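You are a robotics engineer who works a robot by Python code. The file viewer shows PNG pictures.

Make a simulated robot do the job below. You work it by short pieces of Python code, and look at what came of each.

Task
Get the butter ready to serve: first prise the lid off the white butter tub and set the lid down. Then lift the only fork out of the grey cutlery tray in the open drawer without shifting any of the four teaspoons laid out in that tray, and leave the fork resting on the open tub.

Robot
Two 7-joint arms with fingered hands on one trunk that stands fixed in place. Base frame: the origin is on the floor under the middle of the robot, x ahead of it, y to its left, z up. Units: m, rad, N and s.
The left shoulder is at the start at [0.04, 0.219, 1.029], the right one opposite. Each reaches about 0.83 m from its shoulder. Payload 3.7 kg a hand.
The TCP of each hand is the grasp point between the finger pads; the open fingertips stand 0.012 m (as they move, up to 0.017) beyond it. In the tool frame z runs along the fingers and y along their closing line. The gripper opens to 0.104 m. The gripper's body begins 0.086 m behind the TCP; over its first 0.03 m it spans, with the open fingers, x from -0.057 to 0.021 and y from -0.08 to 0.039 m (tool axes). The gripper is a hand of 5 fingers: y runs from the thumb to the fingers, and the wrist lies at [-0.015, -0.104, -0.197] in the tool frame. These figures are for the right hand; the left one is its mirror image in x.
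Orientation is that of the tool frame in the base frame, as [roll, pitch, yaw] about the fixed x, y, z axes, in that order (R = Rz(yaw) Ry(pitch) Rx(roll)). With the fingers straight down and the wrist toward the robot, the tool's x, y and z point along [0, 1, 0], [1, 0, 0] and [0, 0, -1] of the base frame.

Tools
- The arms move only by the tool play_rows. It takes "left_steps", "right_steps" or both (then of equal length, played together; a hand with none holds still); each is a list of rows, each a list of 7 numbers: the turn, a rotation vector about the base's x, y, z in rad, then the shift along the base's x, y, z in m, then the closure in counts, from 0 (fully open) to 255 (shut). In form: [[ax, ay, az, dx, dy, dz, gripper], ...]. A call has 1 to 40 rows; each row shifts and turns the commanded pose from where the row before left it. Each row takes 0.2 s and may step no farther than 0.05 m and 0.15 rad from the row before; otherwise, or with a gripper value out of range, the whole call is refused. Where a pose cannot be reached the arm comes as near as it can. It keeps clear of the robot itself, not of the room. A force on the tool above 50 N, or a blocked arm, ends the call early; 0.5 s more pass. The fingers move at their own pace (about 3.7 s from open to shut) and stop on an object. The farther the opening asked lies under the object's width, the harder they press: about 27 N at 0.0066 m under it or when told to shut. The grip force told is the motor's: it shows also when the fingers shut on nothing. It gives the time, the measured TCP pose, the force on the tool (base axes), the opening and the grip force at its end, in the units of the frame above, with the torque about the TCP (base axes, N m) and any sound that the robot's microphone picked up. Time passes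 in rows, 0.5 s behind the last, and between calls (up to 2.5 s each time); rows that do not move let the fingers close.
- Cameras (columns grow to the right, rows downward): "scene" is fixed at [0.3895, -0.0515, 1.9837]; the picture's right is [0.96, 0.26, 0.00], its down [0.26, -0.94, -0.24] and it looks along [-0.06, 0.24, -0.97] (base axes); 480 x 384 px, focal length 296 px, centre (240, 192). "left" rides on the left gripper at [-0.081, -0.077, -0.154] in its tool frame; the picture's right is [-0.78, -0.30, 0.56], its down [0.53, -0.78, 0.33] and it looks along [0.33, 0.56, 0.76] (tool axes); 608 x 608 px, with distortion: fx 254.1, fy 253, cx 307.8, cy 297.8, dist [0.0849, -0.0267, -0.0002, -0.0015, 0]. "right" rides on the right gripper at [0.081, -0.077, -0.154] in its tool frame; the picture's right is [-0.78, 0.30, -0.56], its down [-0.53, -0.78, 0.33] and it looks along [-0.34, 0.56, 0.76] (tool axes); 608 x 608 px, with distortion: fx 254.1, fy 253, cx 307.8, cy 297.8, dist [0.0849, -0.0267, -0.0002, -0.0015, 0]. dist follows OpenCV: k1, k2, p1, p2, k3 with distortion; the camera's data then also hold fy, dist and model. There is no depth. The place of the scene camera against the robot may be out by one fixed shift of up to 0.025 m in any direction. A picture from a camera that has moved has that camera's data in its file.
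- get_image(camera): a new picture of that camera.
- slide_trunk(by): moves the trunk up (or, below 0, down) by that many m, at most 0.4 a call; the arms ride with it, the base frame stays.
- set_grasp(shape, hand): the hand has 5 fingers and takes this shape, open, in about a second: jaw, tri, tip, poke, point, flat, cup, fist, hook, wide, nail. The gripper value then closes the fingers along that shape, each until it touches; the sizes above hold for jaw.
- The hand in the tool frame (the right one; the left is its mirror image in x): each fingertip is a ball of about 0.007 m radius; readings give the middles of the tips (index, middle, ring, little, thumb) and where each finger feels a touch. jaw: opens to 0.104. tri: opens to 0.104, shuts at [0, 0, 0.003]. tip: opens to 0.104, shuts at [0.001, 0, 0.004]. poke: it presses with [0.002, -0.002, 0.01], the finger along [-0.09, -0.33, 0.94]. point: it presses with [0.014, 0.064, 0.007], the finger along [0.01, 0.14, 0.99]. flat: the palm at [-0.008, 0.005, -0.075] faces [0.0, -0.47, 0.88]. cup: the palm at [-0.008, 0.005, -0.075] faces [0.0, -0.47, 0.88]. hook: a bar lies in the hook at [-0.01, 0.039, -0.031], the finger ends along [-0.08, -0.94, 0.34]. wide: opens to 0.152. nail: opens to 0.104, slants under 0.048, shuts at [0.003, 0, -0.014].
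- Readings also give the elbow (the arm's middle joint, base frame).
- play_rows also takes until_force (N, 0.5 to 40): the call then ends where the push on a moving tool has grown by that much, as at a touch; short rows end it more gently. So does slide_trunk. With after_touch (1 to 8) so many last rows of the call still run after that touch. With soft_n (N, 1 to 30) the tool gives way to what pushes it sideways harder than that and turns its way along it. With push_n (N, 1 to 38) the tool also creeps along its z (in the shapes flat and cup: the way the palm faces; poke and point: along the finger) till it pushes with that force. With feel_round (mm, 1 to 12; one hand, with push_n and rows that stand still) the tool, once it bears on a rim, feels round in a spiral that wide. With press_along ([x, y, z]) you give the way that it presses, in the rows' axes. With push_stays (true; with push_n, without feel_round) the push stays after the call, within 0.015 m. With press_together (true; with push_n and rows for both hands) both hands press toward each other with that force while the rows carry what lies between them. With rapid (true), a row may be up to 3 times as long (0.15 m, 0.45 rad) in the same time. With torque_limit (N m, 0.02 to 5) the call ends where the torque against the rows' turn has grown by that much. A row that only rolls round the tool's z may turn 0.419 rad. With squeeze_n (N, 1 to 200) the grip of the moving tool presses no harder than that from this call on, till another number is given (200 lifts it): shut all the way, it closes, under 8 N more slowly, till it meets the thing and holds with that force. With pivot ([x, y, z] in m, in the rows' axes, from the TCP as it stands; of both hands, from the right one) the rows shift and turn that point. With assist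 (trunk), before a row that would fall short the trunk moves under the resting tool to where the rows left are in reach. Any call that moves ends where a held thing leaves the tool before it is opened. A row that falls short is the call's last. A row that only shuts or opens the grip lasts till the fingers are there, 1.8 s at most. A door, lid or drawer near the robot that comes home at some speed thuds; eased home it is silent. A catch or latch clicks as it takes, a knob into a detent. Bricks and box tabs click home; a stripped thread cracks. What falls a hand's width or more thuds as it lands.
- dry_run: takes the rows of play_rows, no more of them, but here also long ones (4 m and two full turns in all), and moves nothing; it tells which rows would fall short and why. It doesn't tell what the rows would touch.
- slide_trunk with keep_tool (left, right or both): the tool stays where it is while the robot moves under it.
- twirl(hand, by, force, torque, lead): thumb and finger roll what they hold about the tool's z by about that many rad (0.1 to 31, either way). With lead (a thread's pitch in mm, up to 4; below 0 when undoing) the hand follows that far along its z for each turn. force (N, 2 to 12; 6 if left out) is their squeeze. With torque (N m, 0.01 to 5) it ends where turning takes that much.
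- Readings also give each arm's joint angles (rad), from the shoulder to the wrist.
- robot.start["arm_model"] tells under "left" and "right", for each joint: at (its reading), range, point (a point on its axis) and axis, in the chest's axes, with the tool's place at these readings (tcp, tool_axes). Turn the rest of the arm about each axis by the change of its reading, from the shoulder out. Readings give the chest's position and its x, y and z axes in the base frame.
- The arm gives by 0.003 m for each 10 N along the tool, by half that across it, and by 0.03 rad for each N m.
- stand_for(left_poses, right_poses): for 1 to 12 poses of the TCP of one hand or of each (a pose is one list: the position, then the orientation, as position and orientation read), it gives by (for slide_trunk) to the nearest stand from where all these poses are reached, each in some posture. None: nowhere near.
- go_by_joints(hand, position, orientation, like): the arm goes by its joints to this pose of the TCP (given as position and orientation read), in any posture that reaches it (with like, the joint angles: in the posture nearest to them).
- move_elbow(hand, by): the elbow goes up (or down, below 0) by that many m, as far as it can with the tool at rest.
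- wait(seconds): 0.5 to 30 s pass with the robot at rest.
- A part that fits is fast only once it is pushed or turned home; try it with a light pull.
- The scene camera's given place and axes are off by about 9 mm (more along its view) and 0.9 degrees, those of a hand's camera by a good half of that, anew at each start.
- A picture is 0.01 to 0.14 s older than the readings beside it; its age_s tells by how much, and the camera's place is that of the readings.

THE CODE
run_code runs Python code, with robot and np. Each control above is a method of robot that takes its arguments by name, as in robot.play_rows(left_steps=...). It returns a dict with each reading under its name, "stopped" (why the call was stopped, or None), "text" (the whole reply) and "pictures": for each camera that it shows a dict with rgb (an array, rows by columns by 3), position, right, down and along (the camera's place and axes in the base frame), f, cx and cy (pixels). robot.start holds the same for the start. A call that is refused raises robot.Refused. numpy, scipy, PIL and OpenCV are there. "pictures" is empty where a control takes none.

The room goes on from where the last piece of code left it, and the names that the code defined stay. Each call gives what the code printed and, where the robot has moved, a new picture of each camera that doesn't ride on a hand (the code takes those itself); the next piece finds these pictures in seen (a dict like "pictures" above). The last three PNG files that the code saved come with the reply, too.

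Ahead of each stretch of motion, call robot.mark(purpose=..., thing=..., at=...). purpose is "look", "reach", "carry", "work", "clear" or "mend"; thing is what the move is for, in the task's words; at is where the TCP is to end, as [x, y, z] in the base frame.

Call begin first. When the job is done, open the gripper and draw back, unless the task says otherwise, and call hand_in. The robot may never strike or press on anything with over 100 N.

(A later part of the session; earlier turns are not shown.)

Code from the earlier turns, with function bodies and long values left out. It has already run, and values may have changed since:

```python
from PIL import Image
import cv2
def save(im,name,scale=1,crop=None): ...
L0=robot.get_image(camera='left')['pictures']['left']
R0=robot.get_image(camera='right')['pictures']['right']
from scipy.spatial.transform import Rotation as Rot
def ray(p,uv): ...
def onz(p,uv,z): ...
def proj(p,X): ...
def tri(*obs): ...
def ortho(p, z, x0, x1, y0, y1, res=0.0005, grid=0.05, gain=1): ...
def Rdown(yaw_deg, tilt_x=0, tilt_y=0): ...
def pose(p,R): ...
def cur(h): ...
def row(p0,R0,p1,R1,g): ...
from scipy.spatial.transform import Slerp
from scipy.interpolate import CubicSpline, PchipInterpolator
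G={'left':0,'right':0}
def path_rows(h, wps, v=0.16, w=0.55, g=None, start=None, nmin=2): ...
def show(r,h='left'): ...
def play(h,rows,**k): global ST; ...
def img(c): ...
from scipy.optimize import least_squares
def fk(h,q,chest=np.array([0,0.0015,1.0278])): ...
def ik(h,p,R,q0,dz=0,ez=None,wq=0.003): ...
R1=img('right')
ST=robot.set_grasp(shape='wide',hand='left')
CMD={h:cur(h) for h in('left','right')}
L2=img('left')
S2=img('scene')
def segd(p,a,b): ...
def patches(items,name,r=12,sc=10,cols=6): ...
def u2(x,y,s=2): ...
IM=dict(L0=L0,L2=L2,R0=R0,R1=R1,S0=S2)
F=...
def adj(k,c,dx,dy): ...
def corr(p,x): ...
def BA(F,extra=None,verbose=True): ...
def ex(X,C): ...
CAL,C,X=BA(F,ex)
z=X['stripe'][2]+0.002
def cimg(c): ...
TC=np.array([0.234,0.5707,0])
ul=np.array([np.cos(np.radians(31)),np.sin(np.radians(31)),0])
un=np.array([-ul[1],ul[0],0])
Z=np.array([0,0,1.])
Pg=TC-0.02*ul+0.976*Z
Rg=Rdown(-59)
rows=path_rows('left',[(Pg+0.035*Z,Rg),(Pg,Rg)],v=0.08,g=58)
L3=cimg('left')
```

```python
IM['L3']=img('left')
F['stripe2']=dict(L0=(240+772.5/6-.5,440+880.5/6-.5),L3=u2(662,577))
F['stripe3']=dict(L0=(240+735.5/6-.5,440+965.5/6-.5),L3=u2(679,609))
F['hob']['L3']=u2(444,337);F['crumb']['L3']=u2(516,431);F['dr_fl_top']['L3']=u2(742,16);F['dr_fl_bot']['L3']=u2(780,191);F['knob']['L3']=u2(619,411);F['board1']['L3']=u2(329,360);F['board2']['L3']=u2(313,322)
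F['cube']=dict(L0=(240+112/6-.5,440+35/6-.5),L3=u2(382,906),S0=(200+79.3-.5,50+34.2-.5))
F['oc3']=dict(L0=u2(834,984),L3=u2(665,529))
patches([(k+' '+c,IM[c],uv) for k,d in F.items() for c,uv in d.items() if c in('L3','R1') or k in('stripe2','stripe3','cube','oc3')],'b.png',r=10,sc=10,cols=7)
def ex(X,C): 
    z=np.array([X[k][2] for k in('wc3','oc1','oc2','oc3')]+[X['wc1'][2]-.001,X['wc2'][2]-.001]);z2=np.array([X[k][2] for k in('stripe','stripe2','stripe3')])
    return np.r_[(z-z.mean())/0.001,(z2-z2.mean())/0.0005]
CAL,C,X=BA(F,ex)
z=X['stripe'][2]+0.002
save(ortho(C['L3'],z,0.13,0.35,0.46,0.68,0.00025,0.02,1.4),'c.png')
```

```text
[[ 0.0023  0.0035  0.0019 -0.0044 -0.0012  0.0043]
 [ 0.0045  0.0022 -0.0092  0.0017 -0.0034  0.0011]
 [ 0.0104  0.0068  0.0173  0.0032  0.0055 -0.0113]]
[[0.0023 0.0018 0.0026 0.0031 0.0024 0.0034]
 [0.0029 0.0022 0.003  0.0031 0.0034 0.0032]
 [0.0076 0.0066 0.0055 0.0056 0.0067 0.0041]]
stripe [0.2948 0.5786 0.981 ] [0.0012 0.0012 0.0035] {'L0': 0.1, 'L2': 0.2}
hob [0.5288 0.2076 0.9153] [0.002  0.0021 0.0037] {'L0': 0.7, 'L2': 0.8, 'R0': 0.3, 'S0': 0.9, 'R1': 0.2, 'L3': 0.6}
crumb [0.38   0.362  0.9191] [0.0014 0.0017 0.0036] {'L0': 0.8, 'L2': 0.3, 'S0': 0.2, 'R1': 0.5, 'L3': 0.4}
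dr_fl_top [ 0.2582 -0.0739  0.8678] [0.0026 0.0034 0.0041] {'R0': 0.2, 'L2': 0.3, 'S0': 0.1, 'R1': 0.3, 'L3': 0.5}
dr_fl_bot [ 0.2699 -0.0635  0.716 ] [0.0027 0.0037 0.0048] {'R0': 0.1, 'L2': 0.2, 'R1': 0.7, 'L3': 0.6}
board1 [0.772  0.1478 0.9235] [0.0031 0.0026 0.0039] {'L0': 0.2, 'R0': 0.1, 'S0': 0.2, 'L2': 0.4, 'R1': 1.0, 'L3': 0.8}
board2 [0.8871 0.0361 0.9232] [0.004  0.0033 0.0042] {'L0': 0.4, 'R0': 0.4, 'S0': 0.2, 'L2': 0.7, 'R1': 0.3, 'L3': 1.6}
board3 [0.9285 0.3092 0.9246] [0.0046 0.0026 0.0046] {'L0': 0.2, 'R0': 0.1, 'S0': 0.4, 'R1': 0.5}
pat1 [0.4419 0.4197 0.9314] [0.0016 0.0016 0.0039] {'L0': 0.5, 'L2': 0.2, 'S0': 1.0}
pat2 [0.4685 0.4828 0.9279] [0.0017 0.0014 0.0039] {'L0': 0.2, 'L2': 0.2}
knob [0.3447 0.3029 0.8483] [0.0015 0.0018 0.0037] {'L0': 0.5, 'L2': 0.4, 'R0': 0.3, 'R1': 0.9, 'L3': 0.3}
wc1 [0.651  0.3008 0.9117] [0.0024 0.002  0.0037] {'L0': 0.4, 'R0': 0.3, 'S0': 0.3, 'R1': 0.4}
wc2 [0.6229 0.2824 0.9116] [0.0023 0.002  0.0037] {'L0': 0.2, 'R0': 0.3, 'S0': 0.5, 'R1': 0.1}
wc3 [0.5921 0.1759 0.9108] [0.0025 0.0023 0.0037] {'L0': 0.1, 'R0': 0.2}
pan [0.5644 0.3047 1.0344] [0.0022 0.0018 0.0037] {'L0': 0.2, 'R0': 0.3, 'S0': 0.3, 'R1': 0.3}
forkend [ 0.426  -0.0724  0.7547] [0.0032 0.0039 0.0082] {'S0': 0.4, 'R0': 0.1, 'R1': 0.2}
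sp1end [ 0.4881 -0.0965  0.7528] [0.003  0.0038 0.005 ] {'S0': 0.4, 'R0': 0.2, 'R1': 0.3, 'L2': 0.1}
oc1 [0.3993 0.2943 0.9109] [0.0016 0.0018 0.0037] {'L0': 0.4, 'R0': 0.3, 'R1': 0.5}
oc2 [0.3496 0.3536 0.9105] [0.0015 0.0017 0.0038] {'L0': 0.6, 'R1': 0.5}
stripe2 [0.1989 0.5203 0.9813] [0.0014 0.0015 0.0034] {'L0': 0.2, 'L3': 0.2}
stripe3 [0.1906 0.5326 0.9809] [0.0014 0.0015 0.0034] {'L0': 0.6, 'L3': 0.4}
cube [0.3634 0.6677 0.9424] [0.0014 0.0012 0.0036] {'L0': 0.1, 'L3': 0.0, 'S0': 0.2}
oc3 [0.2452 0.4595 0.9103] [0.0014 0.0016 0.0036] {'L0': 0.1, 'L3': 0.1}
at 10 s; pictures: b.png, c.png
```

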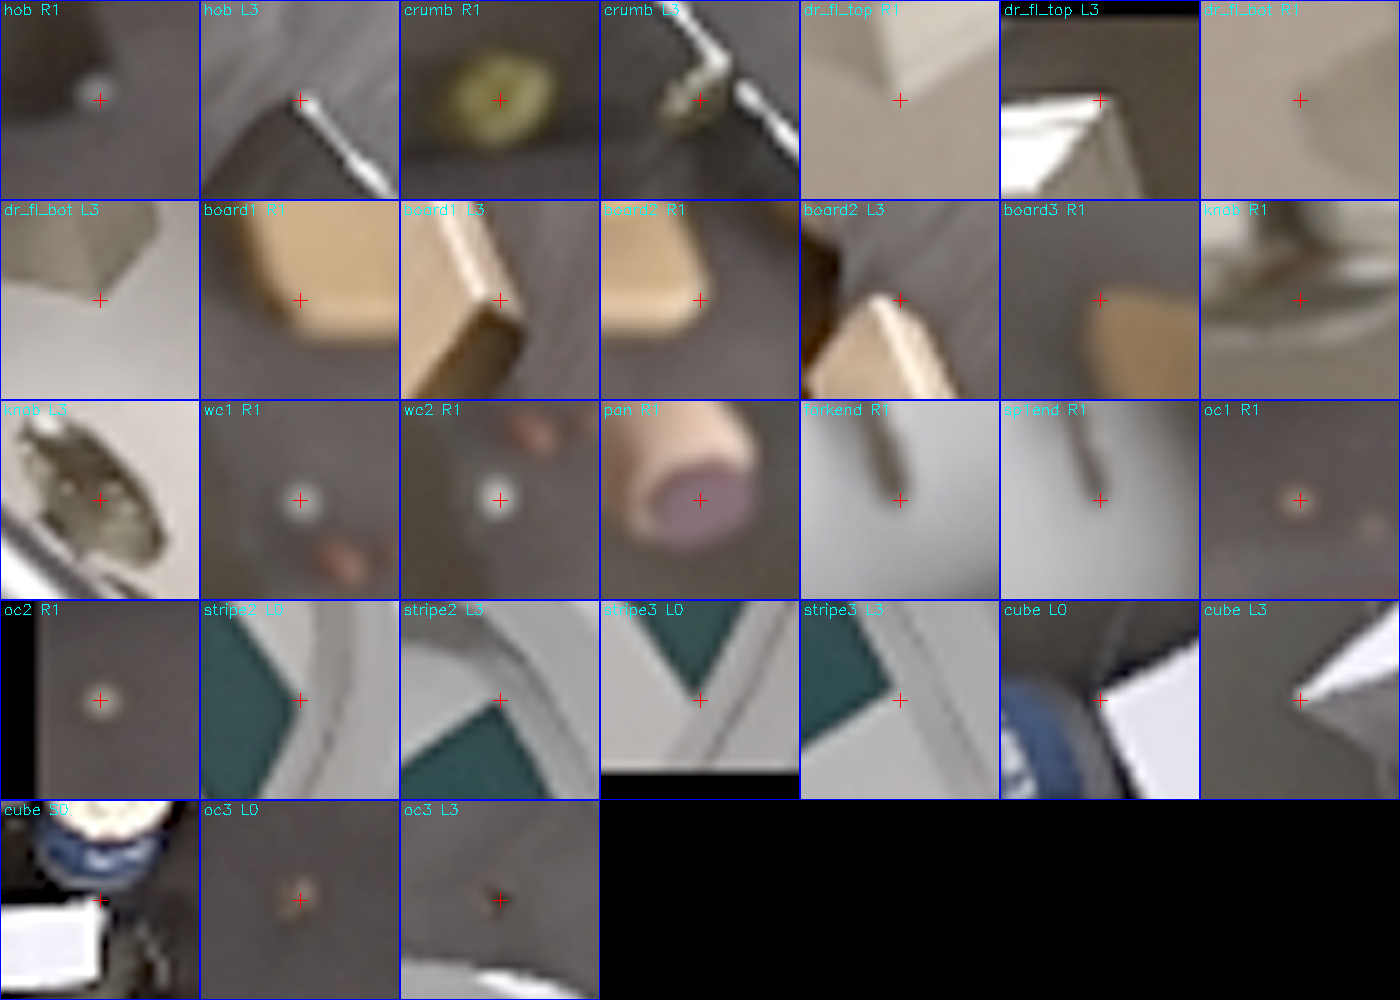

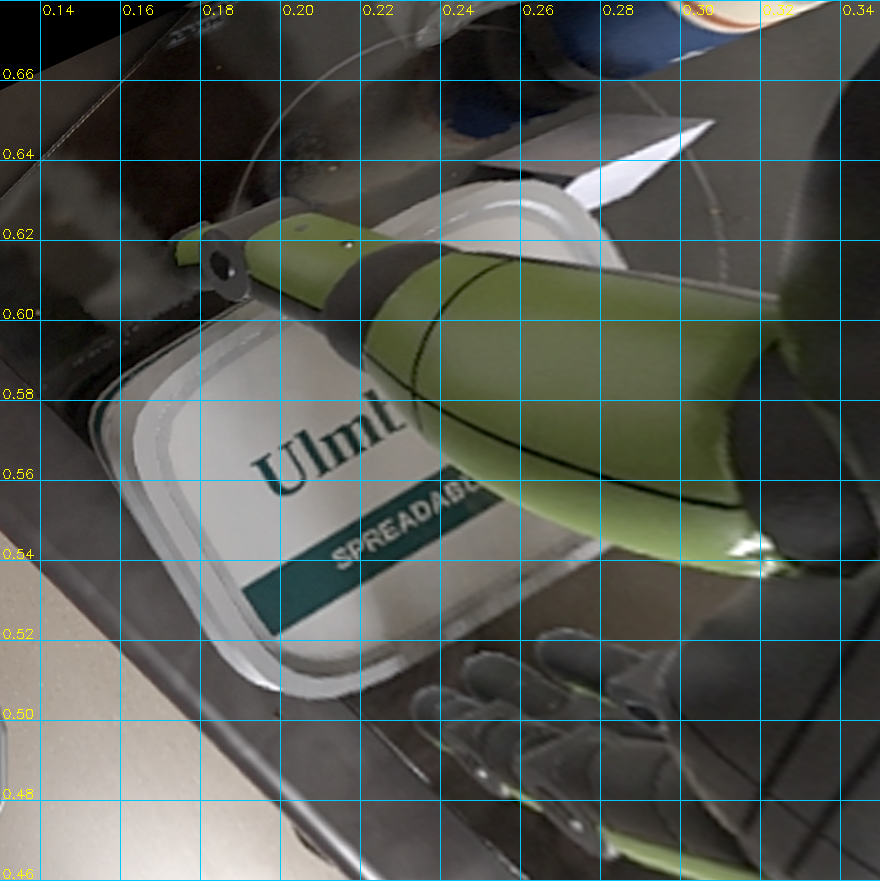

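```python
d=0.003*un-0.001*Z
rows=[[0,0,0,*map(float,d),255]]+[[0,0,0,0,0,0,255]]*4
r=play('left',rows,squeeze_n=15)
L4=cimg('left');save(L4,'a.png',4,(180,220,440,480))
```

```text
t: 11.4
left_position: [0.2144, 0.5613, 0.9791]
left_orientation: [-3.141, 0.001, 0.535]
left_ft_force: [-1.1, 1.4, 1.8]
left_mean force: [-0.1, 0.22, 0.4]
left_moment: [-0.01, 0.01, 0.0]
left_opening: 0.098
left_grasp_force: 14.5
left_shape: wide
left_fingertips: [[-0.006, 0.0575, 0.0036], [0.0109, 0.0552, 0.0039], [0.0275, 0.0557, 0.0005], [0.0435, 0.0509, -0.0157], [-0.0013, -0.051, 0.0045]]
left_touch: [[-0.0071, 0.0509, -0.0062], [0.0107, 0.0514, 0.0012], [0.0286, 0.0502, -0.0003], -, [-0.0013, -0.0448, -0.0062]]
left_joint angles: [-0.777, 1.018, 1.185, 1.583, 1.834, -1.808, -1.374]
left_elbow: [-0.0617, 0.4988, 1.0963]
left joints allow a turn about the tool's z of: [1.047, -2.967]
trunk travel left (down, up): [-0.446, 0.025]
chest position: [0.0005, 0.0033, 1.2087]
at 11 s; pictures: scene, a.png
```

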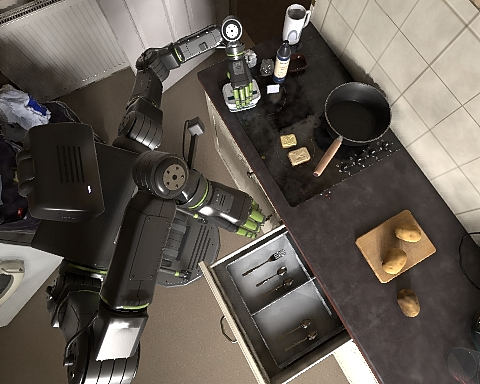

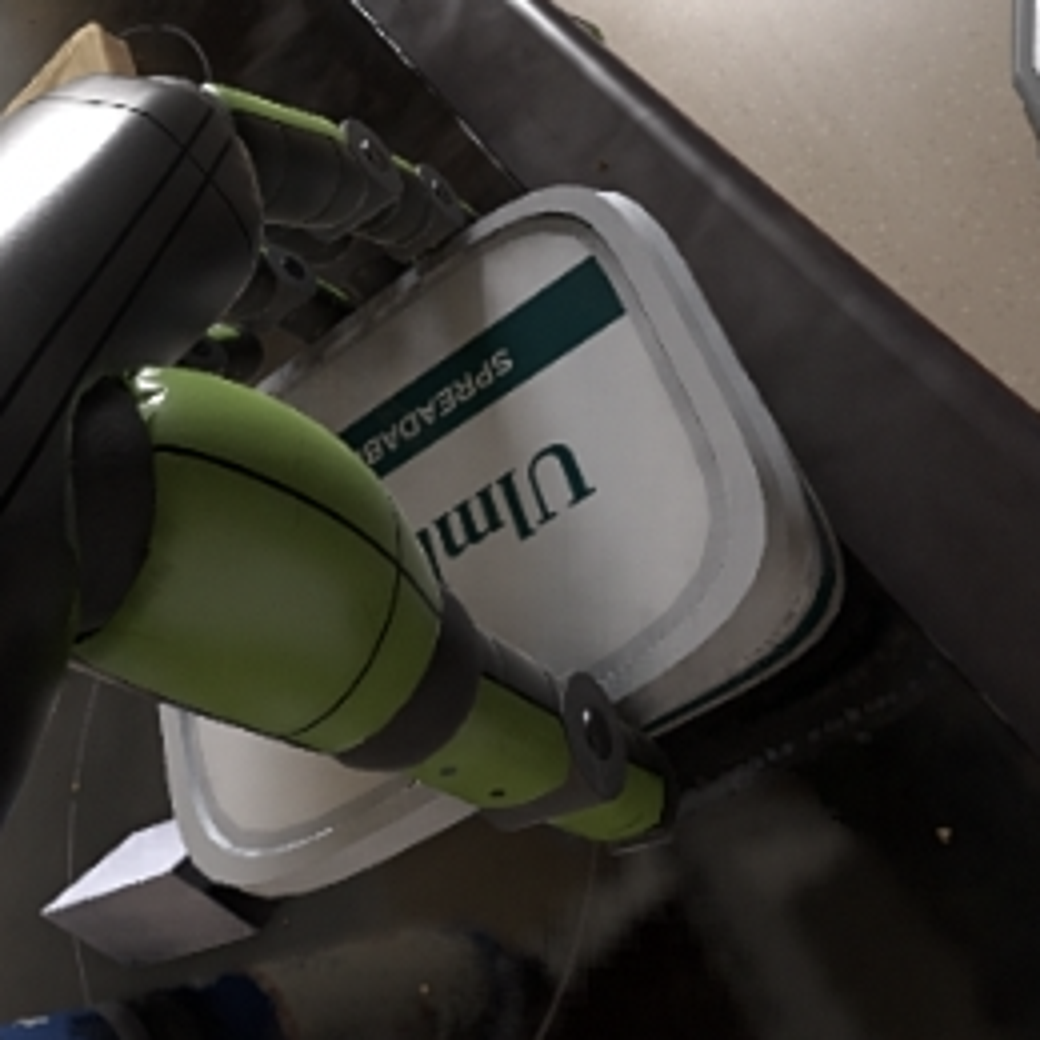

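```python
CMD['left']=cur('left');Pgr,Rgr=CMD['left']
piv=TC+0.067*ul+0.98*Z
def about(piv,rv,p,R): 
    Q=Rot.from_rotvec(rv);return piv+Q.apply(p-piv),Q*R
wp=[about(piv,un*a,Pgr,Rgr) for a in np.linspace(0,0.14,8)]
robot.mark(purpose='work',thing='lid of the white butter tub',at=[float(v) for v in wp[-1][0]])
rows=[row(*wp[i],*wp[i+1],255) for i in range(7)]+[[0,0,0,0,0,0,255]]*2
r=play('left',rows)
L5=cimg('left');save(L5,'a.png',4,(180,220,440,480));save(cimg('scene'),'b.png',10,(200,50,310,140))
```

```text
t: 13.5
left_position: [0.2165, 0.562, 0.9879]
left_orientation: [3.136, 0.136, 0.543]
left_ft_force: [-0.5, -0.2, -3.6]
left_mean force: [0.17, 0.0, -3.6]
left_moment: [0.0, 0.09, -0.05]
left_opening: 0.0939
left_grasp_force: 15.3
left_shape: wide
left_fingertips: [[-0.0062, 0.0569, 0.003], [0.0103, 0.0547, 0.0036], [0.0265, 0.0552, -0.0005], [0.0435, 0.0509, -0.0157], [0.0008, -0.052, 0.003]]
left_touch: [[-0.0065, 0.0505, -0.0051], [0.0105, 0.0485, 0.0029], [0.0275, 0.0497, -0.0001], -, [0.0005, -0.0458, -0.0075]]
left_joint angles: [-0.773, 1.112, 1.141, 1.482, 1.897, -1.874, -1.306]
left_elbow: [-0.0404, 0.5112, 1.1148]
left joints allow a turn about the tool's z of: [0.698, -2.793]
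trunk travel left (down, up): [-0.446, 0.025]
chest position: [0.0009, 0.0037, 1.2087]
at 14 s; pictures: scene, a.png, b.png
```

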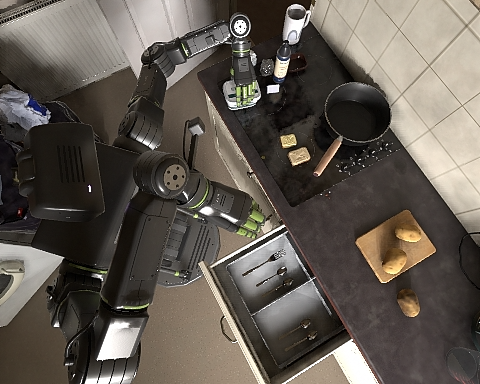

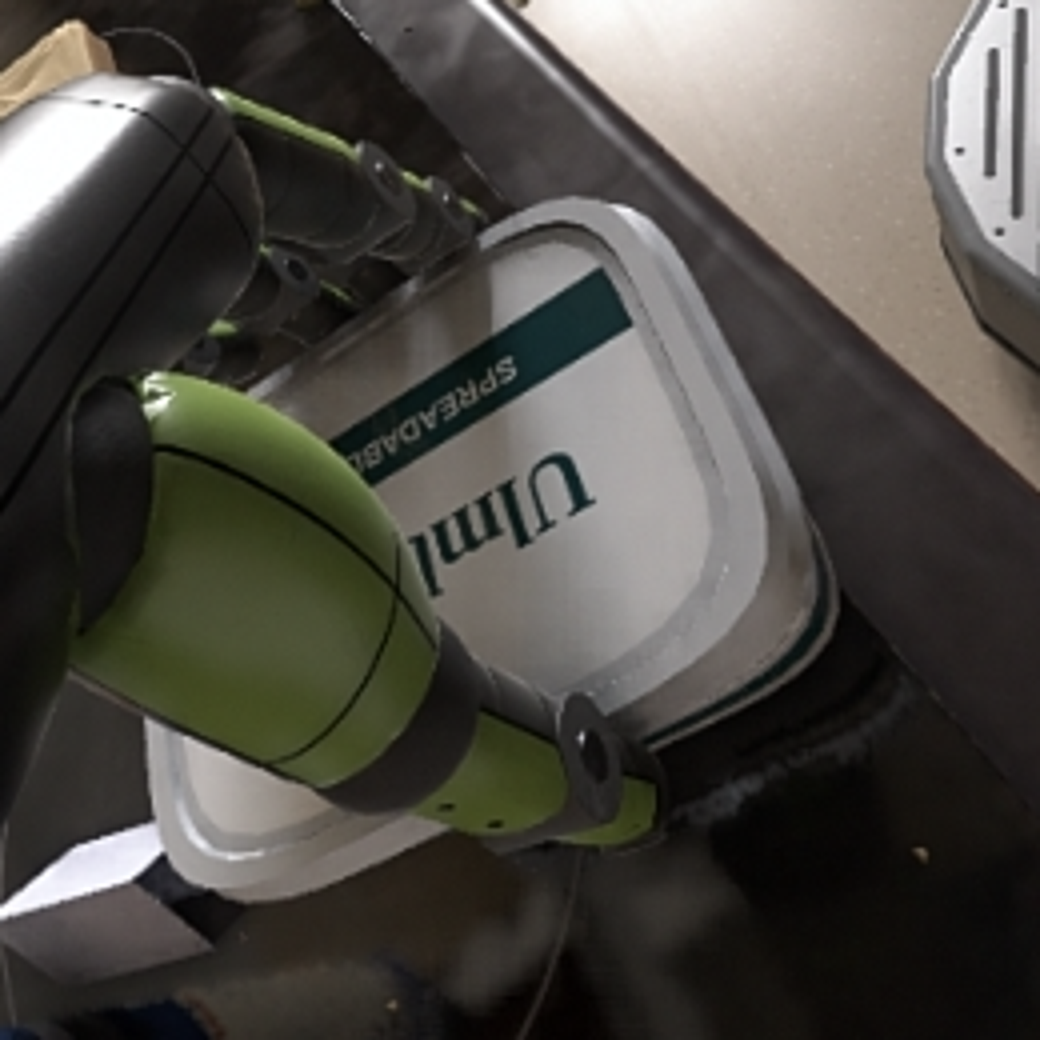

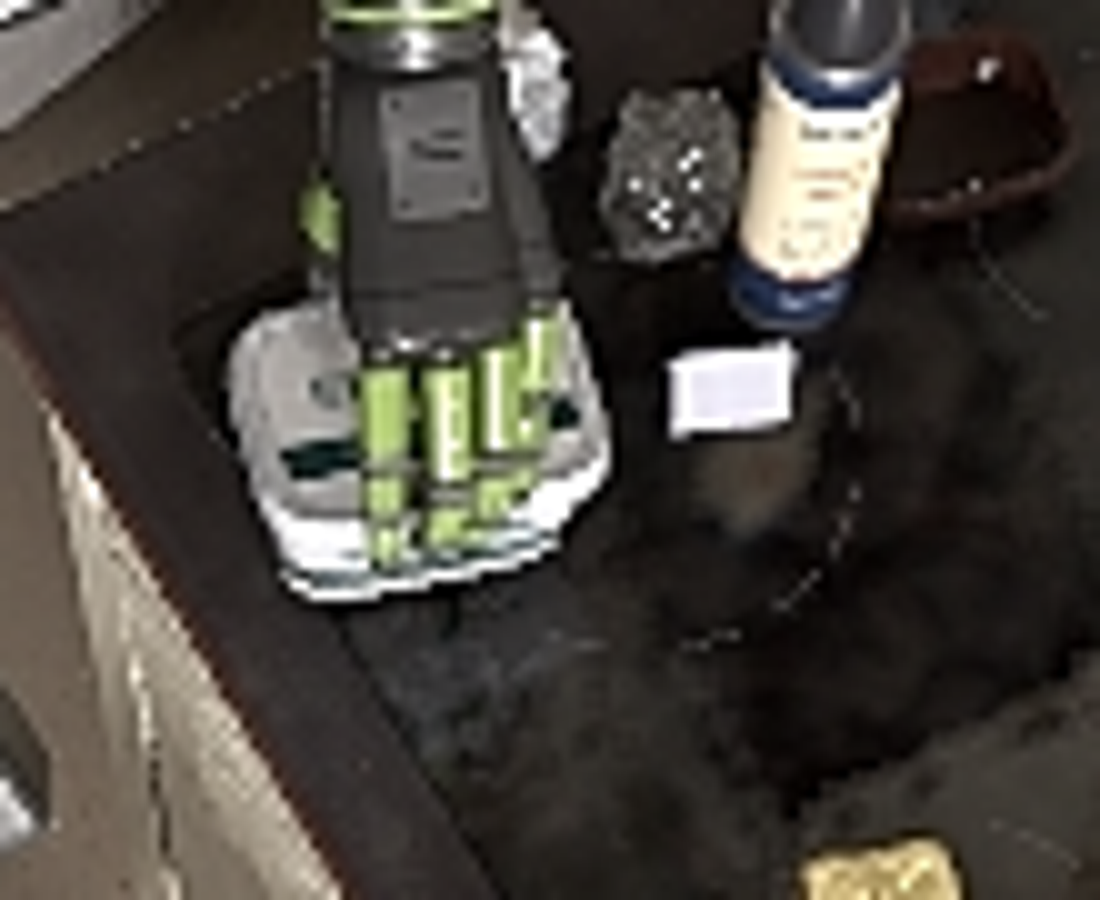

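```python
ZC=0.911
for p,uv in [(C['L0'],u2(1030,390)),(C['L0'],u2(880,1060)),(C['L0'],u2(1128,20)),(C['R0'],u2(10,573)),(C['R0'],u2(400,537)),(C['R0'],u2(700,503))]: print(onz(p,uv,ZC))
for uv in [u2(936,450),u2(800,950),u2(900,430),u2(730,436)]: print('hob',onz(C['L0'],uv,0.914))
M=ortho(C['S0'],0.915,0.1,0.95,-0.25,0.75,0.001,0.1,1.6)
save(M,'a.png')
save(ortho(C['L0'],0.915,0.1,0.95,-0.25,0.75,0.001,0.1,1.6),'b.png')
# tub foot
save(ortho(C['L0'],0.915,0.13,0.35,0.46,0.68,0.00025,0.02),'c.png')
```

```text
[0.5202 0.1512 0.911 ]
[0.2098 0.4529 0.911 ]
[ 0.7528 -0.0837  0.911 ]
[0.3507 0.3095 0.911 ]
[0.4975 0.1651 0.911 ]
[ 0.7776 -0.1027  0.911 ]
hob [0.5183 0.2157 0.914 ]
hob [0.2654 0.4695 0.914 ]
hob [0.5509 0.2224 0.914 ]
hob [0.656  0.3252 0.914 ]
at 14 s; pictures: a.png, b.png, c.png
```

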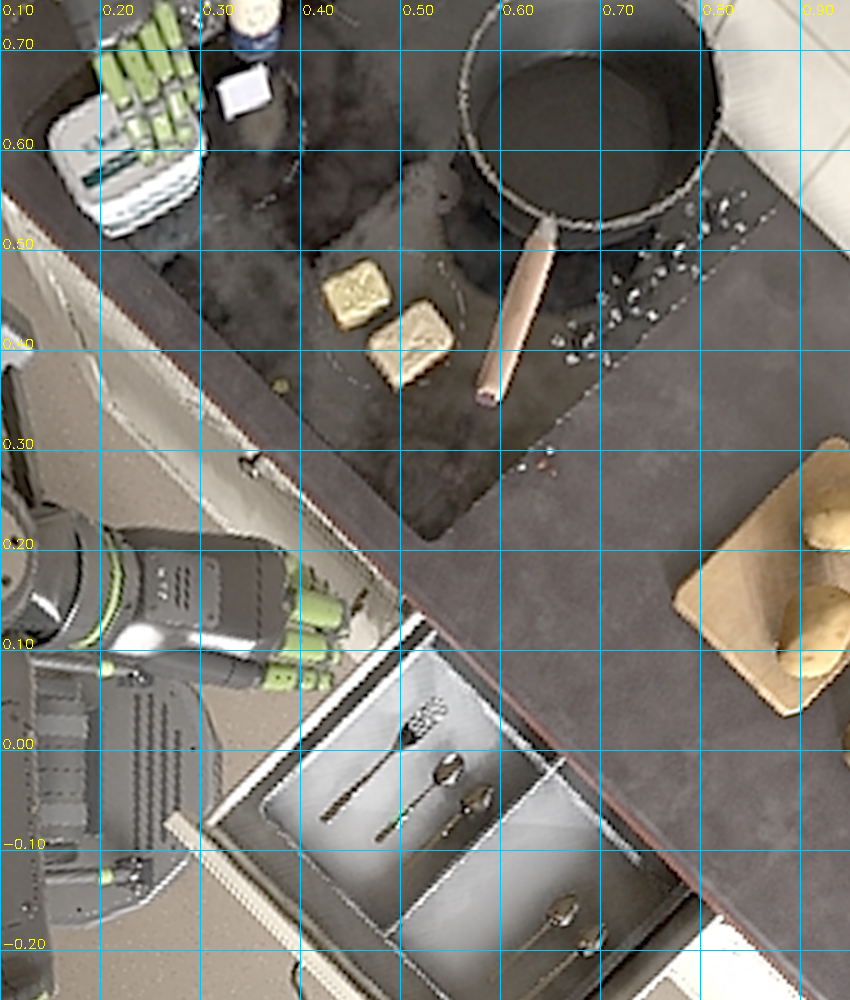

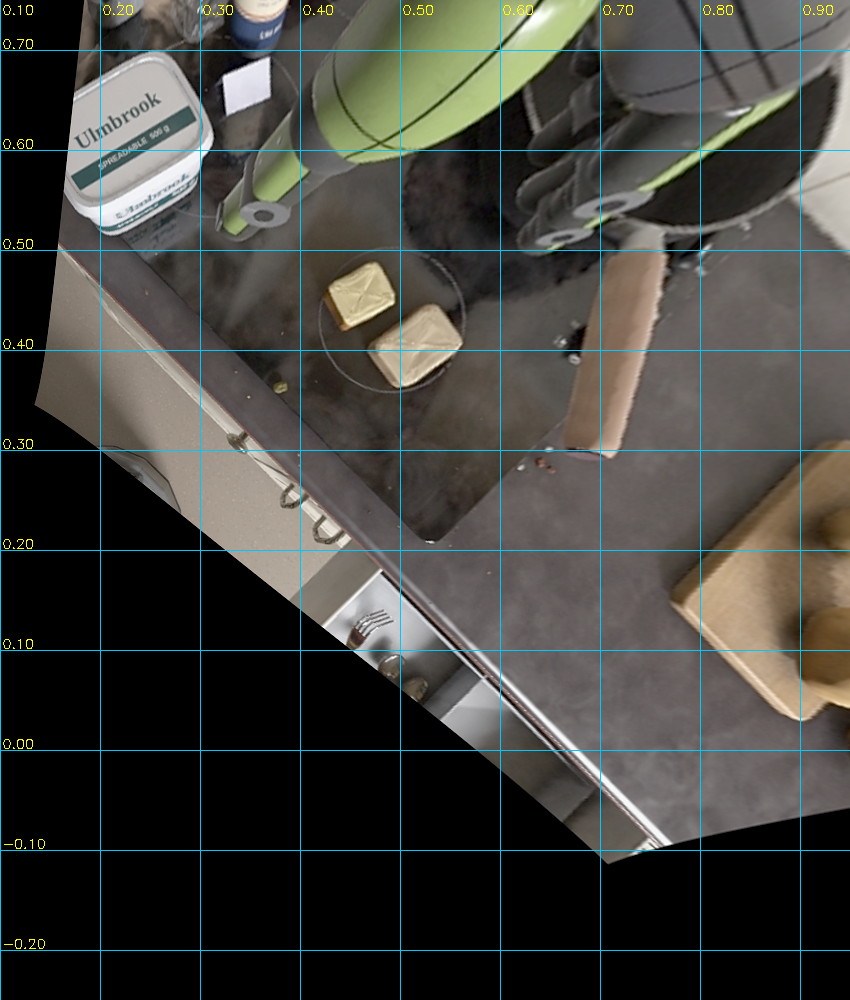

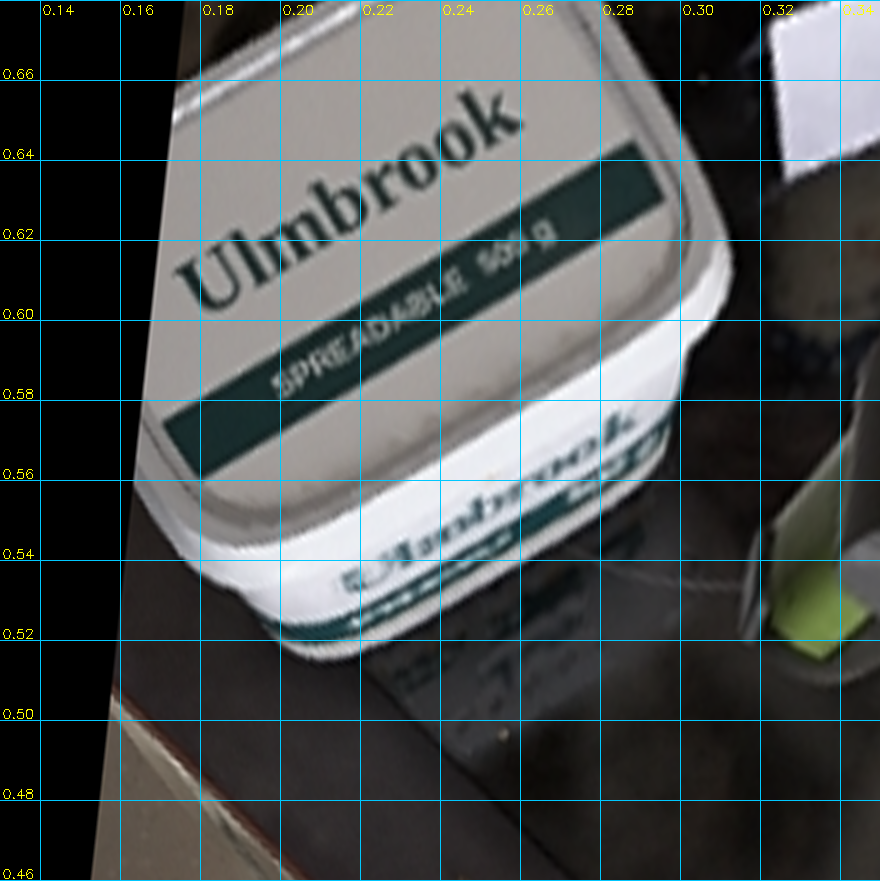

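```python
O=np.array([0.4975,0.168,0]);ee=np.array([0.713,-0.701,0]);nn=np.array([0.701,0.713,0])
def EN(e,n,z=0): return O+e*ee+n*nn+z*Z
def U(a): return np.array([np.cos(np.radians(a)),np.sin(np.radians(a)),0])
def ltcp(e,n,z,a): return (EN(e,n,z)-0.02*U(a)-0.002*U(a-90),Rdown(a-90))
def path_n(h,wps,n,g=None,start=None,v=0.16,w=0.55,ramp=3.):
    p0,R0_=start if start else CMD[h]
    P=np.array([p0]+[np.array(a,float) for a,b in wps]);Rs=[R0_]+[b for a,b in wps]
    d=[max(np.linalg.norm(P[i+1]-P[i])/v,(Rs[i+1]*Rs[i].inv()).magnitude()/w,1e-3) for i in range(len(P)-1)]
    T=np.r_[0,np.cumsum(d)];f=PchipInterpolator(T,P);sl=Slerp(T,Rot.concatenate(Rs))
    sp=np.minimum(1,np.minimum(np.arange(n)+0.7,np.arange(n)[::-1]+0.7)/ramp)
    ts=np.clip(np.r_[0,np.cumsum(sp)]/sp.sum()*T[-1],0,T[-1])
    return [row(f(ts[i]),sl(ts[i]),f(ts[i+1]),sl(ts[i+1]),G[h] if g is None else g) for i in range(n)]
def play2(lr,rr,**k):
    global ST
    r=robot.play_rows(left_steps=lr,right_steps=rr,**k);ST=r
    for h,rows in(('left',lr),('right',rr)):
        if r['stopped']: CMD[h]=cur(h)
        else:
            p,R=CMD[h]
            for q in rows: p=p+np.array(q[3:6]);R=Rot.from_rotvec(q[:3])*R
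            CMD[h]=(p,R)
        G[h]=rows[-1][6]
    show(r,'both');return r
HE,HN,HA=0.18,0.06,55
lw=[ltcp(-0.45,0.095,1.002,33),ltcp(-0.27,0.058,1.005,42),ltcp(-0.05,0.052,1.005,48),ltcp(HE,HN,1.012,HA)]
Rr_g=Rdown(HA-90,0,84);Pr_g=EN(HE,HN,0.981)-0.027*U(HA);zr=Rr_g.apply([0,0,1])
rw=[([0.47,-0.10,1.10],Rdown(-25,0,55)),(Pr_g-0.10*zr,Rr_g)]
N=30
lr=path_n('left',lw,N,255,ramp=4.);rr=path_n('right',rw,N,0)
print(robot.dry_run(left_steps=lr,right_steps=rr)['text'])
print(robot.dry_run(left_steps=lr+[[0]*6+[255]]*2,right_steps=rr+[[0,0,0,*map(float,0.05*zr),0]]*2)['text'])
def sim(h,rows):
    q=np.array(ST[h+'_joint angles']);p,R=CMD[h];out=[]
    for r_ in rows:
        p=p+np.array(r_[3:6]);R=Rot.from_rotvec(r_[:3])*R
        q,e,pts=ik(h,p,R,q,0.181);out.append((q,e,pts[3],pts[5],p,p+R.apply([0.081*(1 if h=='right' else -1),-0.077,-0.154])))
    return out
a=sim('left',lr);b=sim('right',rr)
def pts_(o): return np.concatenate([np.linspace(o[2],o[3],8),np.linspace(o[3],o[4],8),[o[5]]])
for i in list(range(0,N,3))+[N-1]:
    print(i,a[i][0].round(2),round(a[i][1],3),a[i][2].round(2),'|',b[i][0].round(2),round(b[i][1],3),b[i][2].round(2),b[i][3].round(2),round(np.linalg.norm(pts_(a[i])[:,None]-pts_(b[i])[None],axis=2).min(),3))
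```

```text
left hand would fall short: row 25, 26, 27, 28, 29, 30 (row 25: joint 1, 2 at its end (1 is at the shoulder); short by 0.011 m and 0.0 rad; another posture of the arm reaches the last pose; with assist the robot looks for a place from which the rows are in reach)
right hand would fall short: row 27, 28, 29, 30 (row 27: the arm would meet the robot's body; short by 0.015 m and 0.035 rad; another posture of the arm reaches the last pose; with assist the robot looks for a place from which the rows are in reach)
left fingertips at the last pose, as now bent (base frame): [[0.698, 0.032, 1.007], [0.705, 0.048, 1.006], [0.715, 0.061, 1.01], [0.721, 0.075, 1.026], [0.612, 0.098, 1.007]]
right fingertips at the last pose, as now bent (base frame): [[0.643, -0.05, 1.0], [0.643, -0.051, 0.983], [0.64, -0.056, 0.966], [0.627, -0.071, 0.953], [0.546, 0.016, 0.994]]
left hand would fall short: row 25, 26, 27, 28, 29, 30 (row 25: joint 1, 2 at its end (1 is at the shoulder); short by 0.011 m and 0.0 rad; another posture of the arm reaches the last pose; with assist the robot looks for a place from which the rows are in reach)
right hand would fall short: row 27, 28, 29, 30, 31, 32 (row 27: the arm would meet the robot's body; short by 0.015 m and 0.035 rad; another posture of the arm reaches the last pose; with assist the robot looks for a place from which the rows are in reach)
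left fingertips at the last pose, as now bent (base frame): [[0.698, 0.032, 1.007], [0.705, 0.048, 1.006], [0.715, 0.061, 1.01], [0.721, 0.075, 1.026], [0.612, 0.098, 1.007]]
right fingertips at the last pose, as now bent (base frame): [[0.7, 0.032, 0.989], [0.7, 0.03, 0.972], [0.697, 0.026, 0.956], [0.684, 0.01, 0.943], [0.603, 0.097, 0.984]]
0 [-0.77  1.11  1.14  1.48  1.89 -1.87 -1.31] 0.0 [-0.04  0.51  1.12] | [ 2.44  0.14 -1.42  1.55 -1.35  1.74 -1.68] 0.0 [ 0.24 -0.24  1.45] [0.25 0.04 1.53] 0.588
3 [-0.76  1.02  1.2   1.69  1.85 -1.78 -1.21] 0.0 [-0.06  0.5   1.1 ] | [ 2.36  0.36 -1.44  1.85 -1.42  1.63 -1.5 ] 0.0 [ 0.25 -0.31  1.43] [ 0.25 -0.03  1.49] 0.59
6 [-0.73  1.05  1.1   1.9   1.84 -1.6  -0.95] 0.0 [-0.05  0.5   1.1 ] | [ 2.26  0.59 -1.47  2.11 -1.56  1.5  -1.32] 0.0 [ 0.25 -0.38  1.38] [ 0.26 -0.09  1.43] 0.559
9 [-0.71  1.18  0.92  2.06  1.79 -1.35 -0.66] 0.0 [-0.02  0.52  1.12] | [ 2.14  0.79 -1.52  2.29 -1.76  1.36 -1.18] 0.0 [ 0.24 -0.43  1.34] [ 0.27 -0.14  1.37] 0.51
12 [-0.72  1.45  0.75  2.1   1.76 -1.04 -0.42] 0.0 [0.04 0.54 1.18] | [ 1.98  0.95 -1.58  2.39 -2.02  1.22 -1.05] 0.0 [ 0.22 -0.47  1.29] [ 0.28 -0.18  1.31] 0.458
15 [-0.84  1.81  0.72  2.04  1.77 -0.74 -0.2 ] 0.0 [0.12 0.52 1.26] | [ 1.79  1.05 -1.64  2.41 -2.33  1.08 -0.87] 0.0 [ 0.21 -0.48  1.25] [ 0.29 -0.2   1.25] 0.403
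18 [-0.97  2.12  0.77  1.92  1.78 -0.58 -0.  ] 0.0 [0.19 0.48 1.3 ] | [ 1.57  1.07 -1.66  2.37 -2.68  0.96 -0.64] 0.0 [ 0.21 -0.49  1.21] [ 0.31 -0.21  1.19] 0.342
21 [-1.07  2.37  0.83  1.73  1.81 -0.52  0.12] 0.0 [0.25 0.43 1.31] | [ 0.56  0.77 -0.69  2.26 -2.86  1.01 -1.11] 0.001 [ 0.18 -0.43  1.02] [ 0.33 -0.2   1.13] 0.273
24 [-1.15  2.57  0.89  1.52  1.86 -0.51  0.17] 0.009 [0.3  0.38 1.31] | [ 0.17 -0.09 -0.09  2.07 -2.86  0.94 -2.05] 0.0 [ 0.11 -0.19  0.9 ] [ 0.35 -0.18  1.07] 0.196
27 [-1.15  2.57  0.91  1.54  1.7  -0.4   0.36] 0.06 [0.3  0.38 1.31] | [ 0.17 -0.21 -0.1   1.81 -2.86  0.61 -2.1 ] 0.0 [ 0.11 -0.15  0.91] [ 0.39 -0.13  1.01] 0.125
29 [-1.15  2.57  0.91  1.54  1.67 -0.38  0.4 ] 0.073 [0.3  0.38 1.31] | [ 0.19 -0.23 -0.11  1.73 -2.85  0.51 -2.11] 0.0 [ 0.12 -0.14  0.91] [ 0.4  -0.12  1.  ] 0.108
at 14 s; pictures: scene
```

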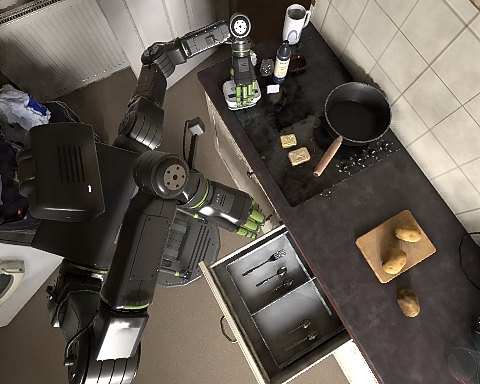

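```python
print('right')
for P in (Pr_g-0.1*zr,Pr_g,Pr_g+0.1*ee):
  for q0 in ([1.2,0.6,-1.2,1.6,-2.8,0.6,-1.],[1.2,0.6,-1.2,1.6,0.3,-0.6,2.],[0.6,0.1,-0.4,1.6,0.3,-0.6,1.2]):
    q,e,pts=ik('right',P,Rr_g,np.array(q0),0.181);print(q.round(2),round(e,4),pts[3].round(3),pts[5].round(3))
print('left')
def sim(h,rows,q=None,start=None):
    q=np.array(ST[h+'_joint angles']) if q is None else q;p,R=start or CMD[h];out=[]
    for r_ in rows:
        p=p+np.array(r_[3:6]);R=Rot.from_rotvec(r_[:3])*R
        q,e,pts=ik(h,p,R,q,0.181);out.append((q,e,pts[3],pts[5],p,p+R.apply([0.081*(1 if h=='right' else -1),-0.077,-0.154])))
    return out
for k in (0,6,9,12):
  p,R=CMD['left']
  for r_ in lr[:k]: p=p+np.array(r_[3:6]);R=Rot.from_rotvec(r_[:3])*R
  for ez in (1.08,1.05,1.02):
    q,e,pts=ik('left',p,R,a[k][0],0.181,ez,0.0003)
    o=sim('left',lr[k:],q,(p,R))
    print(k,ez,q.round(2),pts[3].round(2),'->',o[-1][0].round(2),o[-1][2].round(2),round(max(x[1] for x in o),3),'minz',round(min(x[2][2] for x in o),2))
```

```text
right
[ 0.19 -0.21 -0.12  1.73 -2.86  0.5  -2.08] 0.0005 [ 0.118 -0.15   0.909] [ 0.397 -0.122  0.997]
[ 0.44  0.34 -0.72  1.73 -0.41 -0.56  2.42] 0.0002 [ 0.181 -0.312  0.94 ] [ 0.396 -0.121  0.997]
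[ 0.21 -0.11 -0.22  1.73  0.15 -0.48  1.31] 0.0 [ 0.124 -0.181  0.905] [ 0.396 -0.121  0.997]
[ 0.39 -0.4  -0.06  1.33 -2.86  0.31 -2.25] 0.0051 [ 0.169 -0.094  0.947] [ 0.456 -0.045  0.982]
[ 0.62  0.1  -0.82  1.34 -0.6  -0.51  2.59] 0.0002 [ 0.236 -0.235  0.959] [ 0.453 -0.04   0.987]
[ 0.39 -0.34 -0.16  1.34  0.01 -0.32  1.25] 0.0001 [ 0.172 -0.111  0.941] [ 0.453 -0.04   0.987]
[ 0.63 -0.09 -0.26  1.07 -2.86  0.22 -1.83] 0.0004 [ 0.242 -0.186  0.966] [ 0.525 -0.11   0.987]
[ 0.69  0.06 -0.54  1.08 -0.22 -0.22  2.1 ] 0.0002 [ 0.256 -0.227  0.976] [ 0.525 -0.11   0.987]
[ 0.63 -0.1  -0.24  1.07  0.3  -0.23  1.27] 0.0001 [ 0.241 -0.183  0.966] [ 0.525 -0.11   0.987]
left
0 1.08 [-0.53  1.07  1.06  1.46  1.77 -2.01 -1.29] [-0.02  0.51  1.09] -> [ 1.19  0.21 -0.73  1.08  0.87 -1.33 -0.06] [0.34 0.27 1.11] 0.0 minz 1.06
0 1.05 [-0.53  1.07  1.06  1.46  1.77 -2.01 -1.29] [-0.02  0.51  1.09] -> [ 1.19  0.21 -0.73  1.08  0.87 -1.33 -0.06] [0.34 0.27 1.11] 0.0 minz 1.06
0 1.02 [-0.53  1.07  1.06  1.46  1.77 -2.01 -1.29] [-0.02  0.51  1.09] -> [ 1.19  0.21 -0.73  1.08  0.87 -1.33 -0.06] [0.34 0.27 1.11] 0.0 minz 1.06
6 1.08 [-0.64  1.    1.11  1.83  1.81 -1.73 -1.03] [-0.05  0.5   1.08] -> [-1.15  2.57  0.91  1.54  1.67 -0.38  0.4 ] [0.3  0.38 1.31] 0.073 minz 1.08
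6 1.05 [-0.45  0.94  1.05  1.83  1.72 -1.86 -1.  ] [-0.03  0.49  1.05] -> [ 1.18  0.2  -0.7   1.08  0.84 -1.34 -0.07] [0.34 0.27 1.1 ] 0.0 minz 1.05
6 1.02 [-0.26  0.87  1.02  1.83  1.62 -2.01 -0.99] [0.   0.47 1.02] -> [ 1.13  0.14 -0.56  1.08  0.73 -1.4  -0.13] [0.33 0.25 1.09] 0.0 minz 1.02
9 1.08 [-0.52  1.06  0.89  2.02  1.74 -1.56 -0.74] [-0.02  0.5   1.08] -> [-1.15  2.57  0.91  1.54  1.67 -0.38  0.4 ] [0.3  0.38 1.31] 0.073 minz 1.09
9 1.05 [-0.35  0.98  0.83  2.02  1.67 -1.68 -0.72] [-0.    0.49  1.05] -> [ 1.17  0.19 -0.68  1.08  0.83 -1.35 -0.08] [0.33 0.27 1.1 ] 0.0 minz 1.05
9 1.02 [-0.18  0.88  0.8   2.02  1.59 -1.83 -0.71] [0.02 0.47 1.02] -> [ 1.13  0.14 -0.57  1.08  0.74 -1.4  -0.13] [0.33 0.25 1.09] 0.0 minz 1.02
12 1.08 [-0.2   1.12  0.5   2.1   1.61 -1.44 -0.46] [0.03 0.51 1.08] -> [ 1.17  0.19 -0.69  1.08  0.83 -1.35 -0.08] [0.34 0.27 1.1 ] 0.0 minz 1.05
12 1.05 [-0.08  1.02  0.48  2.1   1.54 -1.57 -0.46] [0.04 0.49 1.05] -> [ 1.15  0.17 -0.62  1.08  0.78 -1.37 -0.1 ] [0.33 0.26 1.1 ] 0.0 minz 1.03
12 1.02 [ 0.02  0.9   0.48  2.1   1.47 -1.71 -0.47] [0.06 0.47 1.02] -> [ 1.13  0.13 -0.55  1.08  0.72 -1.41 -0.14] [0.33 0.25 1.09] 0.0 minz 1.02
at 14 s; pictures: none, as the robot has not moved
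```

```python
def dr(**k): return robot.dry_run(**k)['text'].split('fingertips')[0][:230]
for nm,w in [('A',[ltcp(-0.45,0.10,1.0,31),ltcp(-0.27,0.07,1.002,33),ltcp(-0.05,0.06,1.002,40),ltcp(HE,HN,1.012,HA)]),
             ('B',[ltcp(-0.45,0.095,1.0,36),ltcp(-0.27,0.058,1.002,60),ltcp(-0.05,0.052,1.002,65),ltcp(HE,HN,1.012,HA)])]:
    print(nm,dr(left_steps=path_n('left',w,N,255,ramp=4.)))
q0=np.array(ST['right_joint angles'])
for qt in ([0.21,-0.11,-0.22,1.73,0.15,-0.48,1.31],[0.33,0.15,-0.5,1.73,-0.2,-0.5,1.95]):
    qt=ik('right',Pr_g-0.1*zr,Rr_g,np.array(qt),0.181)[0]
    W=[]
    for s in np.linspace(0,1,11)[1:]:
        p,Rm,pts=fk('right',q0+s*(qt-q0),np.array([0,0.0015,1.209]));W.append((p,Rot.from_matrix(Rm)))
        print(round(s,1),p.round(2),Rm[:,2].round(2),Rm[:,1].round(2),pts[3].round(2))
    print(dr(right_steps=path_n('right',W,N,0)))
```

```text
A left hand would fall short: row 25, 26, 27, 28, 29, 30 (row 25: joint 1, 2 at its end (1 is at the shoulder); short by 0.013 m and 0.017 rad; another posture of the arm reaches the last pose; with assist the robot looks for a plac
B left hand would fall short: row 25, 26, 27, 28, 29, 30 (row 25: joint 1, 2 at its end (1 is at the shoulder); short by 0.011 m and 0.0 rad; another posture of the arm reaches the last pose; with assist the robot looks for a place 
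0.1 [0.31 0.14 1.3 ] [-0.36  0.37 -0.86] [ 0.93  0.06 -0.37] [ 0.29 -0.23  1.41]
0.2 [0.27 0.19 1.31] [-0.64  0.63 -0.44] [ 0.66  0.16 -0.74] [ 0.33 -0.23  1.35]
0.3 [0.25 0.22 1.36] [-0.66  0.74  0.11] [ 0.17  0.3  -0.94] [ 0.35 -0.22  1.28]
0.4 [0.27 0.22 1.41] [-0.39  0.72  0.57] [-0.41  0.42 -0.81] [ 0.36 -0.21  1.22]
0.5 [0.34 0.19 1.45] [0.06 0.66 0.75] [-0.83  0.46 -0.33] [ 0.35 -0.21  1.15]
0.6 [0.43 0.15 1.43] [0.48 0.6  0.63] [-0.88  0.35  0.33] [ 0.33 -0.2   1.08]
0.7 [0.52 0.11 1.37] [0.71 0.61 0.34] [-0.51  0.12  0.85] [ 0.29 -0.2   1.02]
0.8 [0.59 0.06 1.27] [0.73 0.68 0.06] [ 0.1  -0.19  0.98] [ 0.25 -0.19  0.97]
0.9 [0.61 0.02 1.13] [ 0.64  0.76 -0.09] [ 0.63 -0.45  0.64] [ 0.19 -0.19  0.93]
1.0 [ 0.6  -0.02  0.99] [ 0.57  0.81 -0.1 ] [ 0.82 -0.57  0.  ] [ 0.12 -0.18  0.91]
every row is in reach
right 
0.1 [0.33 0.13 1.31] [-0.3   0.42 -0.85] [ 0.94 -0.04 -0.35] [ 0.29 -0.24  1.41]
0.2 [0.31 0.18 1.31] [-0.5   0.73 -0.46] [ 0.67  0.   -0.74] [ 0.32 -0.24  1.35]
0.3 [0.31 0.21 1.33] [-0.46  0.89  0.04] [ 0.18  0.13 -0.97] [ 0.35 -0.24  1.29]
0.4 [0.34 0.22 1.36] [-0.17  0.9   0.41] [-0.4   0.31 -0.86] [ 0.36 -0.25  1.23]
0.5 [0.39 0.2  1.37] [0.22 0.83 0.51] [-0.82  0.44 -0.37] [ 0.35 -0.25  1.16]
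0.6 [0.45 0.17 1.35] [0.53 0.77 0.36] [-0.84  0.44  0.31] [ 0.34 -0.25  1.1 ]
0.7 [0.52 0.14 1.3 ] [0.65 0.75 0.1 ] [-0.44  0.27  0.86] [ 0.3  -0.25  1.04]
0.8 [0.57 0.09 1.22] [ 0.61  0.79 -0.08] [ 0.18 -0.03  0.98] [ 0.26 -0.25  0.99]
0.9 [0.6  0.04 1.11] [ 0.54  0.83 -0.13] [ 0.69 -0.35  0.64] [ 0.21 -0.26  0.94]
1.0 [ 0.6  -0.02  0.99] [ 0.57  0.81 -0.1 ] [ 0.82 -0.57 -0.  ] [ 0.15 -0.26  0.91]
every row is in reach
right
at 14 s; pictures: scene
```

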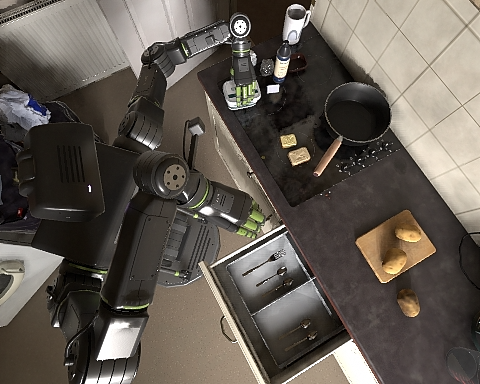

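```python
for HE_ in (0.14,0.18):
 for HA_ in (28,35,42):
  for pit in (8,):
    Rq=Rdown(HA_-90,0,90-pit);Pq=EN(HE_,HN,0.981)-0.027*U(HA_);zq=Rq.apply([0,0,1])
    w=[([0.49,-0.03,1.10],Rdown(-35,0,45)),(Pq-0.08*zq,Rq),(Pq,Rq)]
    rr=path_n('right',w,N,0);o=sim('right',rr)
    print(HE_,HA_,pit,dr(right_steps=rr+[[0,0,0,*map(float,0.03*ee),0]]*4)[:140].replace('\n',' '));print('   ',o[-5][0].round(2),o[-1][0].round(2),o[-1][2].round(2),'min elbow z',min(x[2][2] for x in o).round(2))
```

```text
0.14 28 8 every row is in reach right 
    [ 1.55 -0.16 -2.27  1.55 -2.86  1.74  0.65] [ 1.49 -0.24 -2.27  1.23 -2.86  1.52  0.58] [ 0.34 -0.13  1.17] min elbow z 1.17
0.14 35 8 right hand would fall short: row 34 (row 34: joint 3, 5 at its end (1 is at the shoulder); short by 0.011 m and 0.017 rad; another posture o
    [ 1.66 -0.16 -2.42  1.62 -2.86  1.6   0.79] [ 1.59 -0.24 -2.42  1.32 -2.84  1.41  0.72] [ 0.35 -0.13  1.2 ] min elbow z 1.2
0.14 42 8 right hand would fall short: row 23, 32, 33, 34 (row 23: joint 3, 5 at its end (1 is at the shoulder); short by 0.008 m and 0.035 rad; anoth
    [ 1.77 -0.19 -2.57  1.67 -2.86  1.46  0.94] [ 1.68 -0.26 -2.57  1.38 -2.86  1.3   0.87] [ 0.34 -0.13  1.23] min elbow z 1.23
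0.18 28 8 every row is in reach right 
    [ 1.59 -0.11 -2.33  1.54 -2.86  1.64  0.69] [ 1.52 -0.2  -2.33  1.2  -2.85  1.43  0.61] [ 0.35 -0.14  1.18] min elbow z 1.18
0.18 35 8 right hand would fall short: row 33, 34 (row 33: joint 3, 5 at its end (1 is at the shoulder); short by 0.021 m and 0.017 rad; another postu
    [ 1.71 -0.13 -2.51  1.6  -2.86  1.49  0.86] [ 1.63 -0.21 -2.5   1.29 -2.83  1.31  0.78] [ 0.35 -0.14  1.21] min elbow z 1.21
0.18 42 8 right hand would fall short: row 21, 22, 24, 33, 34 (row 21: joint 3, 5 at its end (1 is at the shoulder); short by 0.008 m and 0.035 rad; a
    [ 1.78 -0.12 -2.57  1.63 -2.86  1.38  0.9 ] [ 1.69 -0.2  -2.57  1.34 -2.86  1.22  0.85] [ 0.35 -0.15  1.23] min elbow z 1.23
at 14 s; pictures: scene
```

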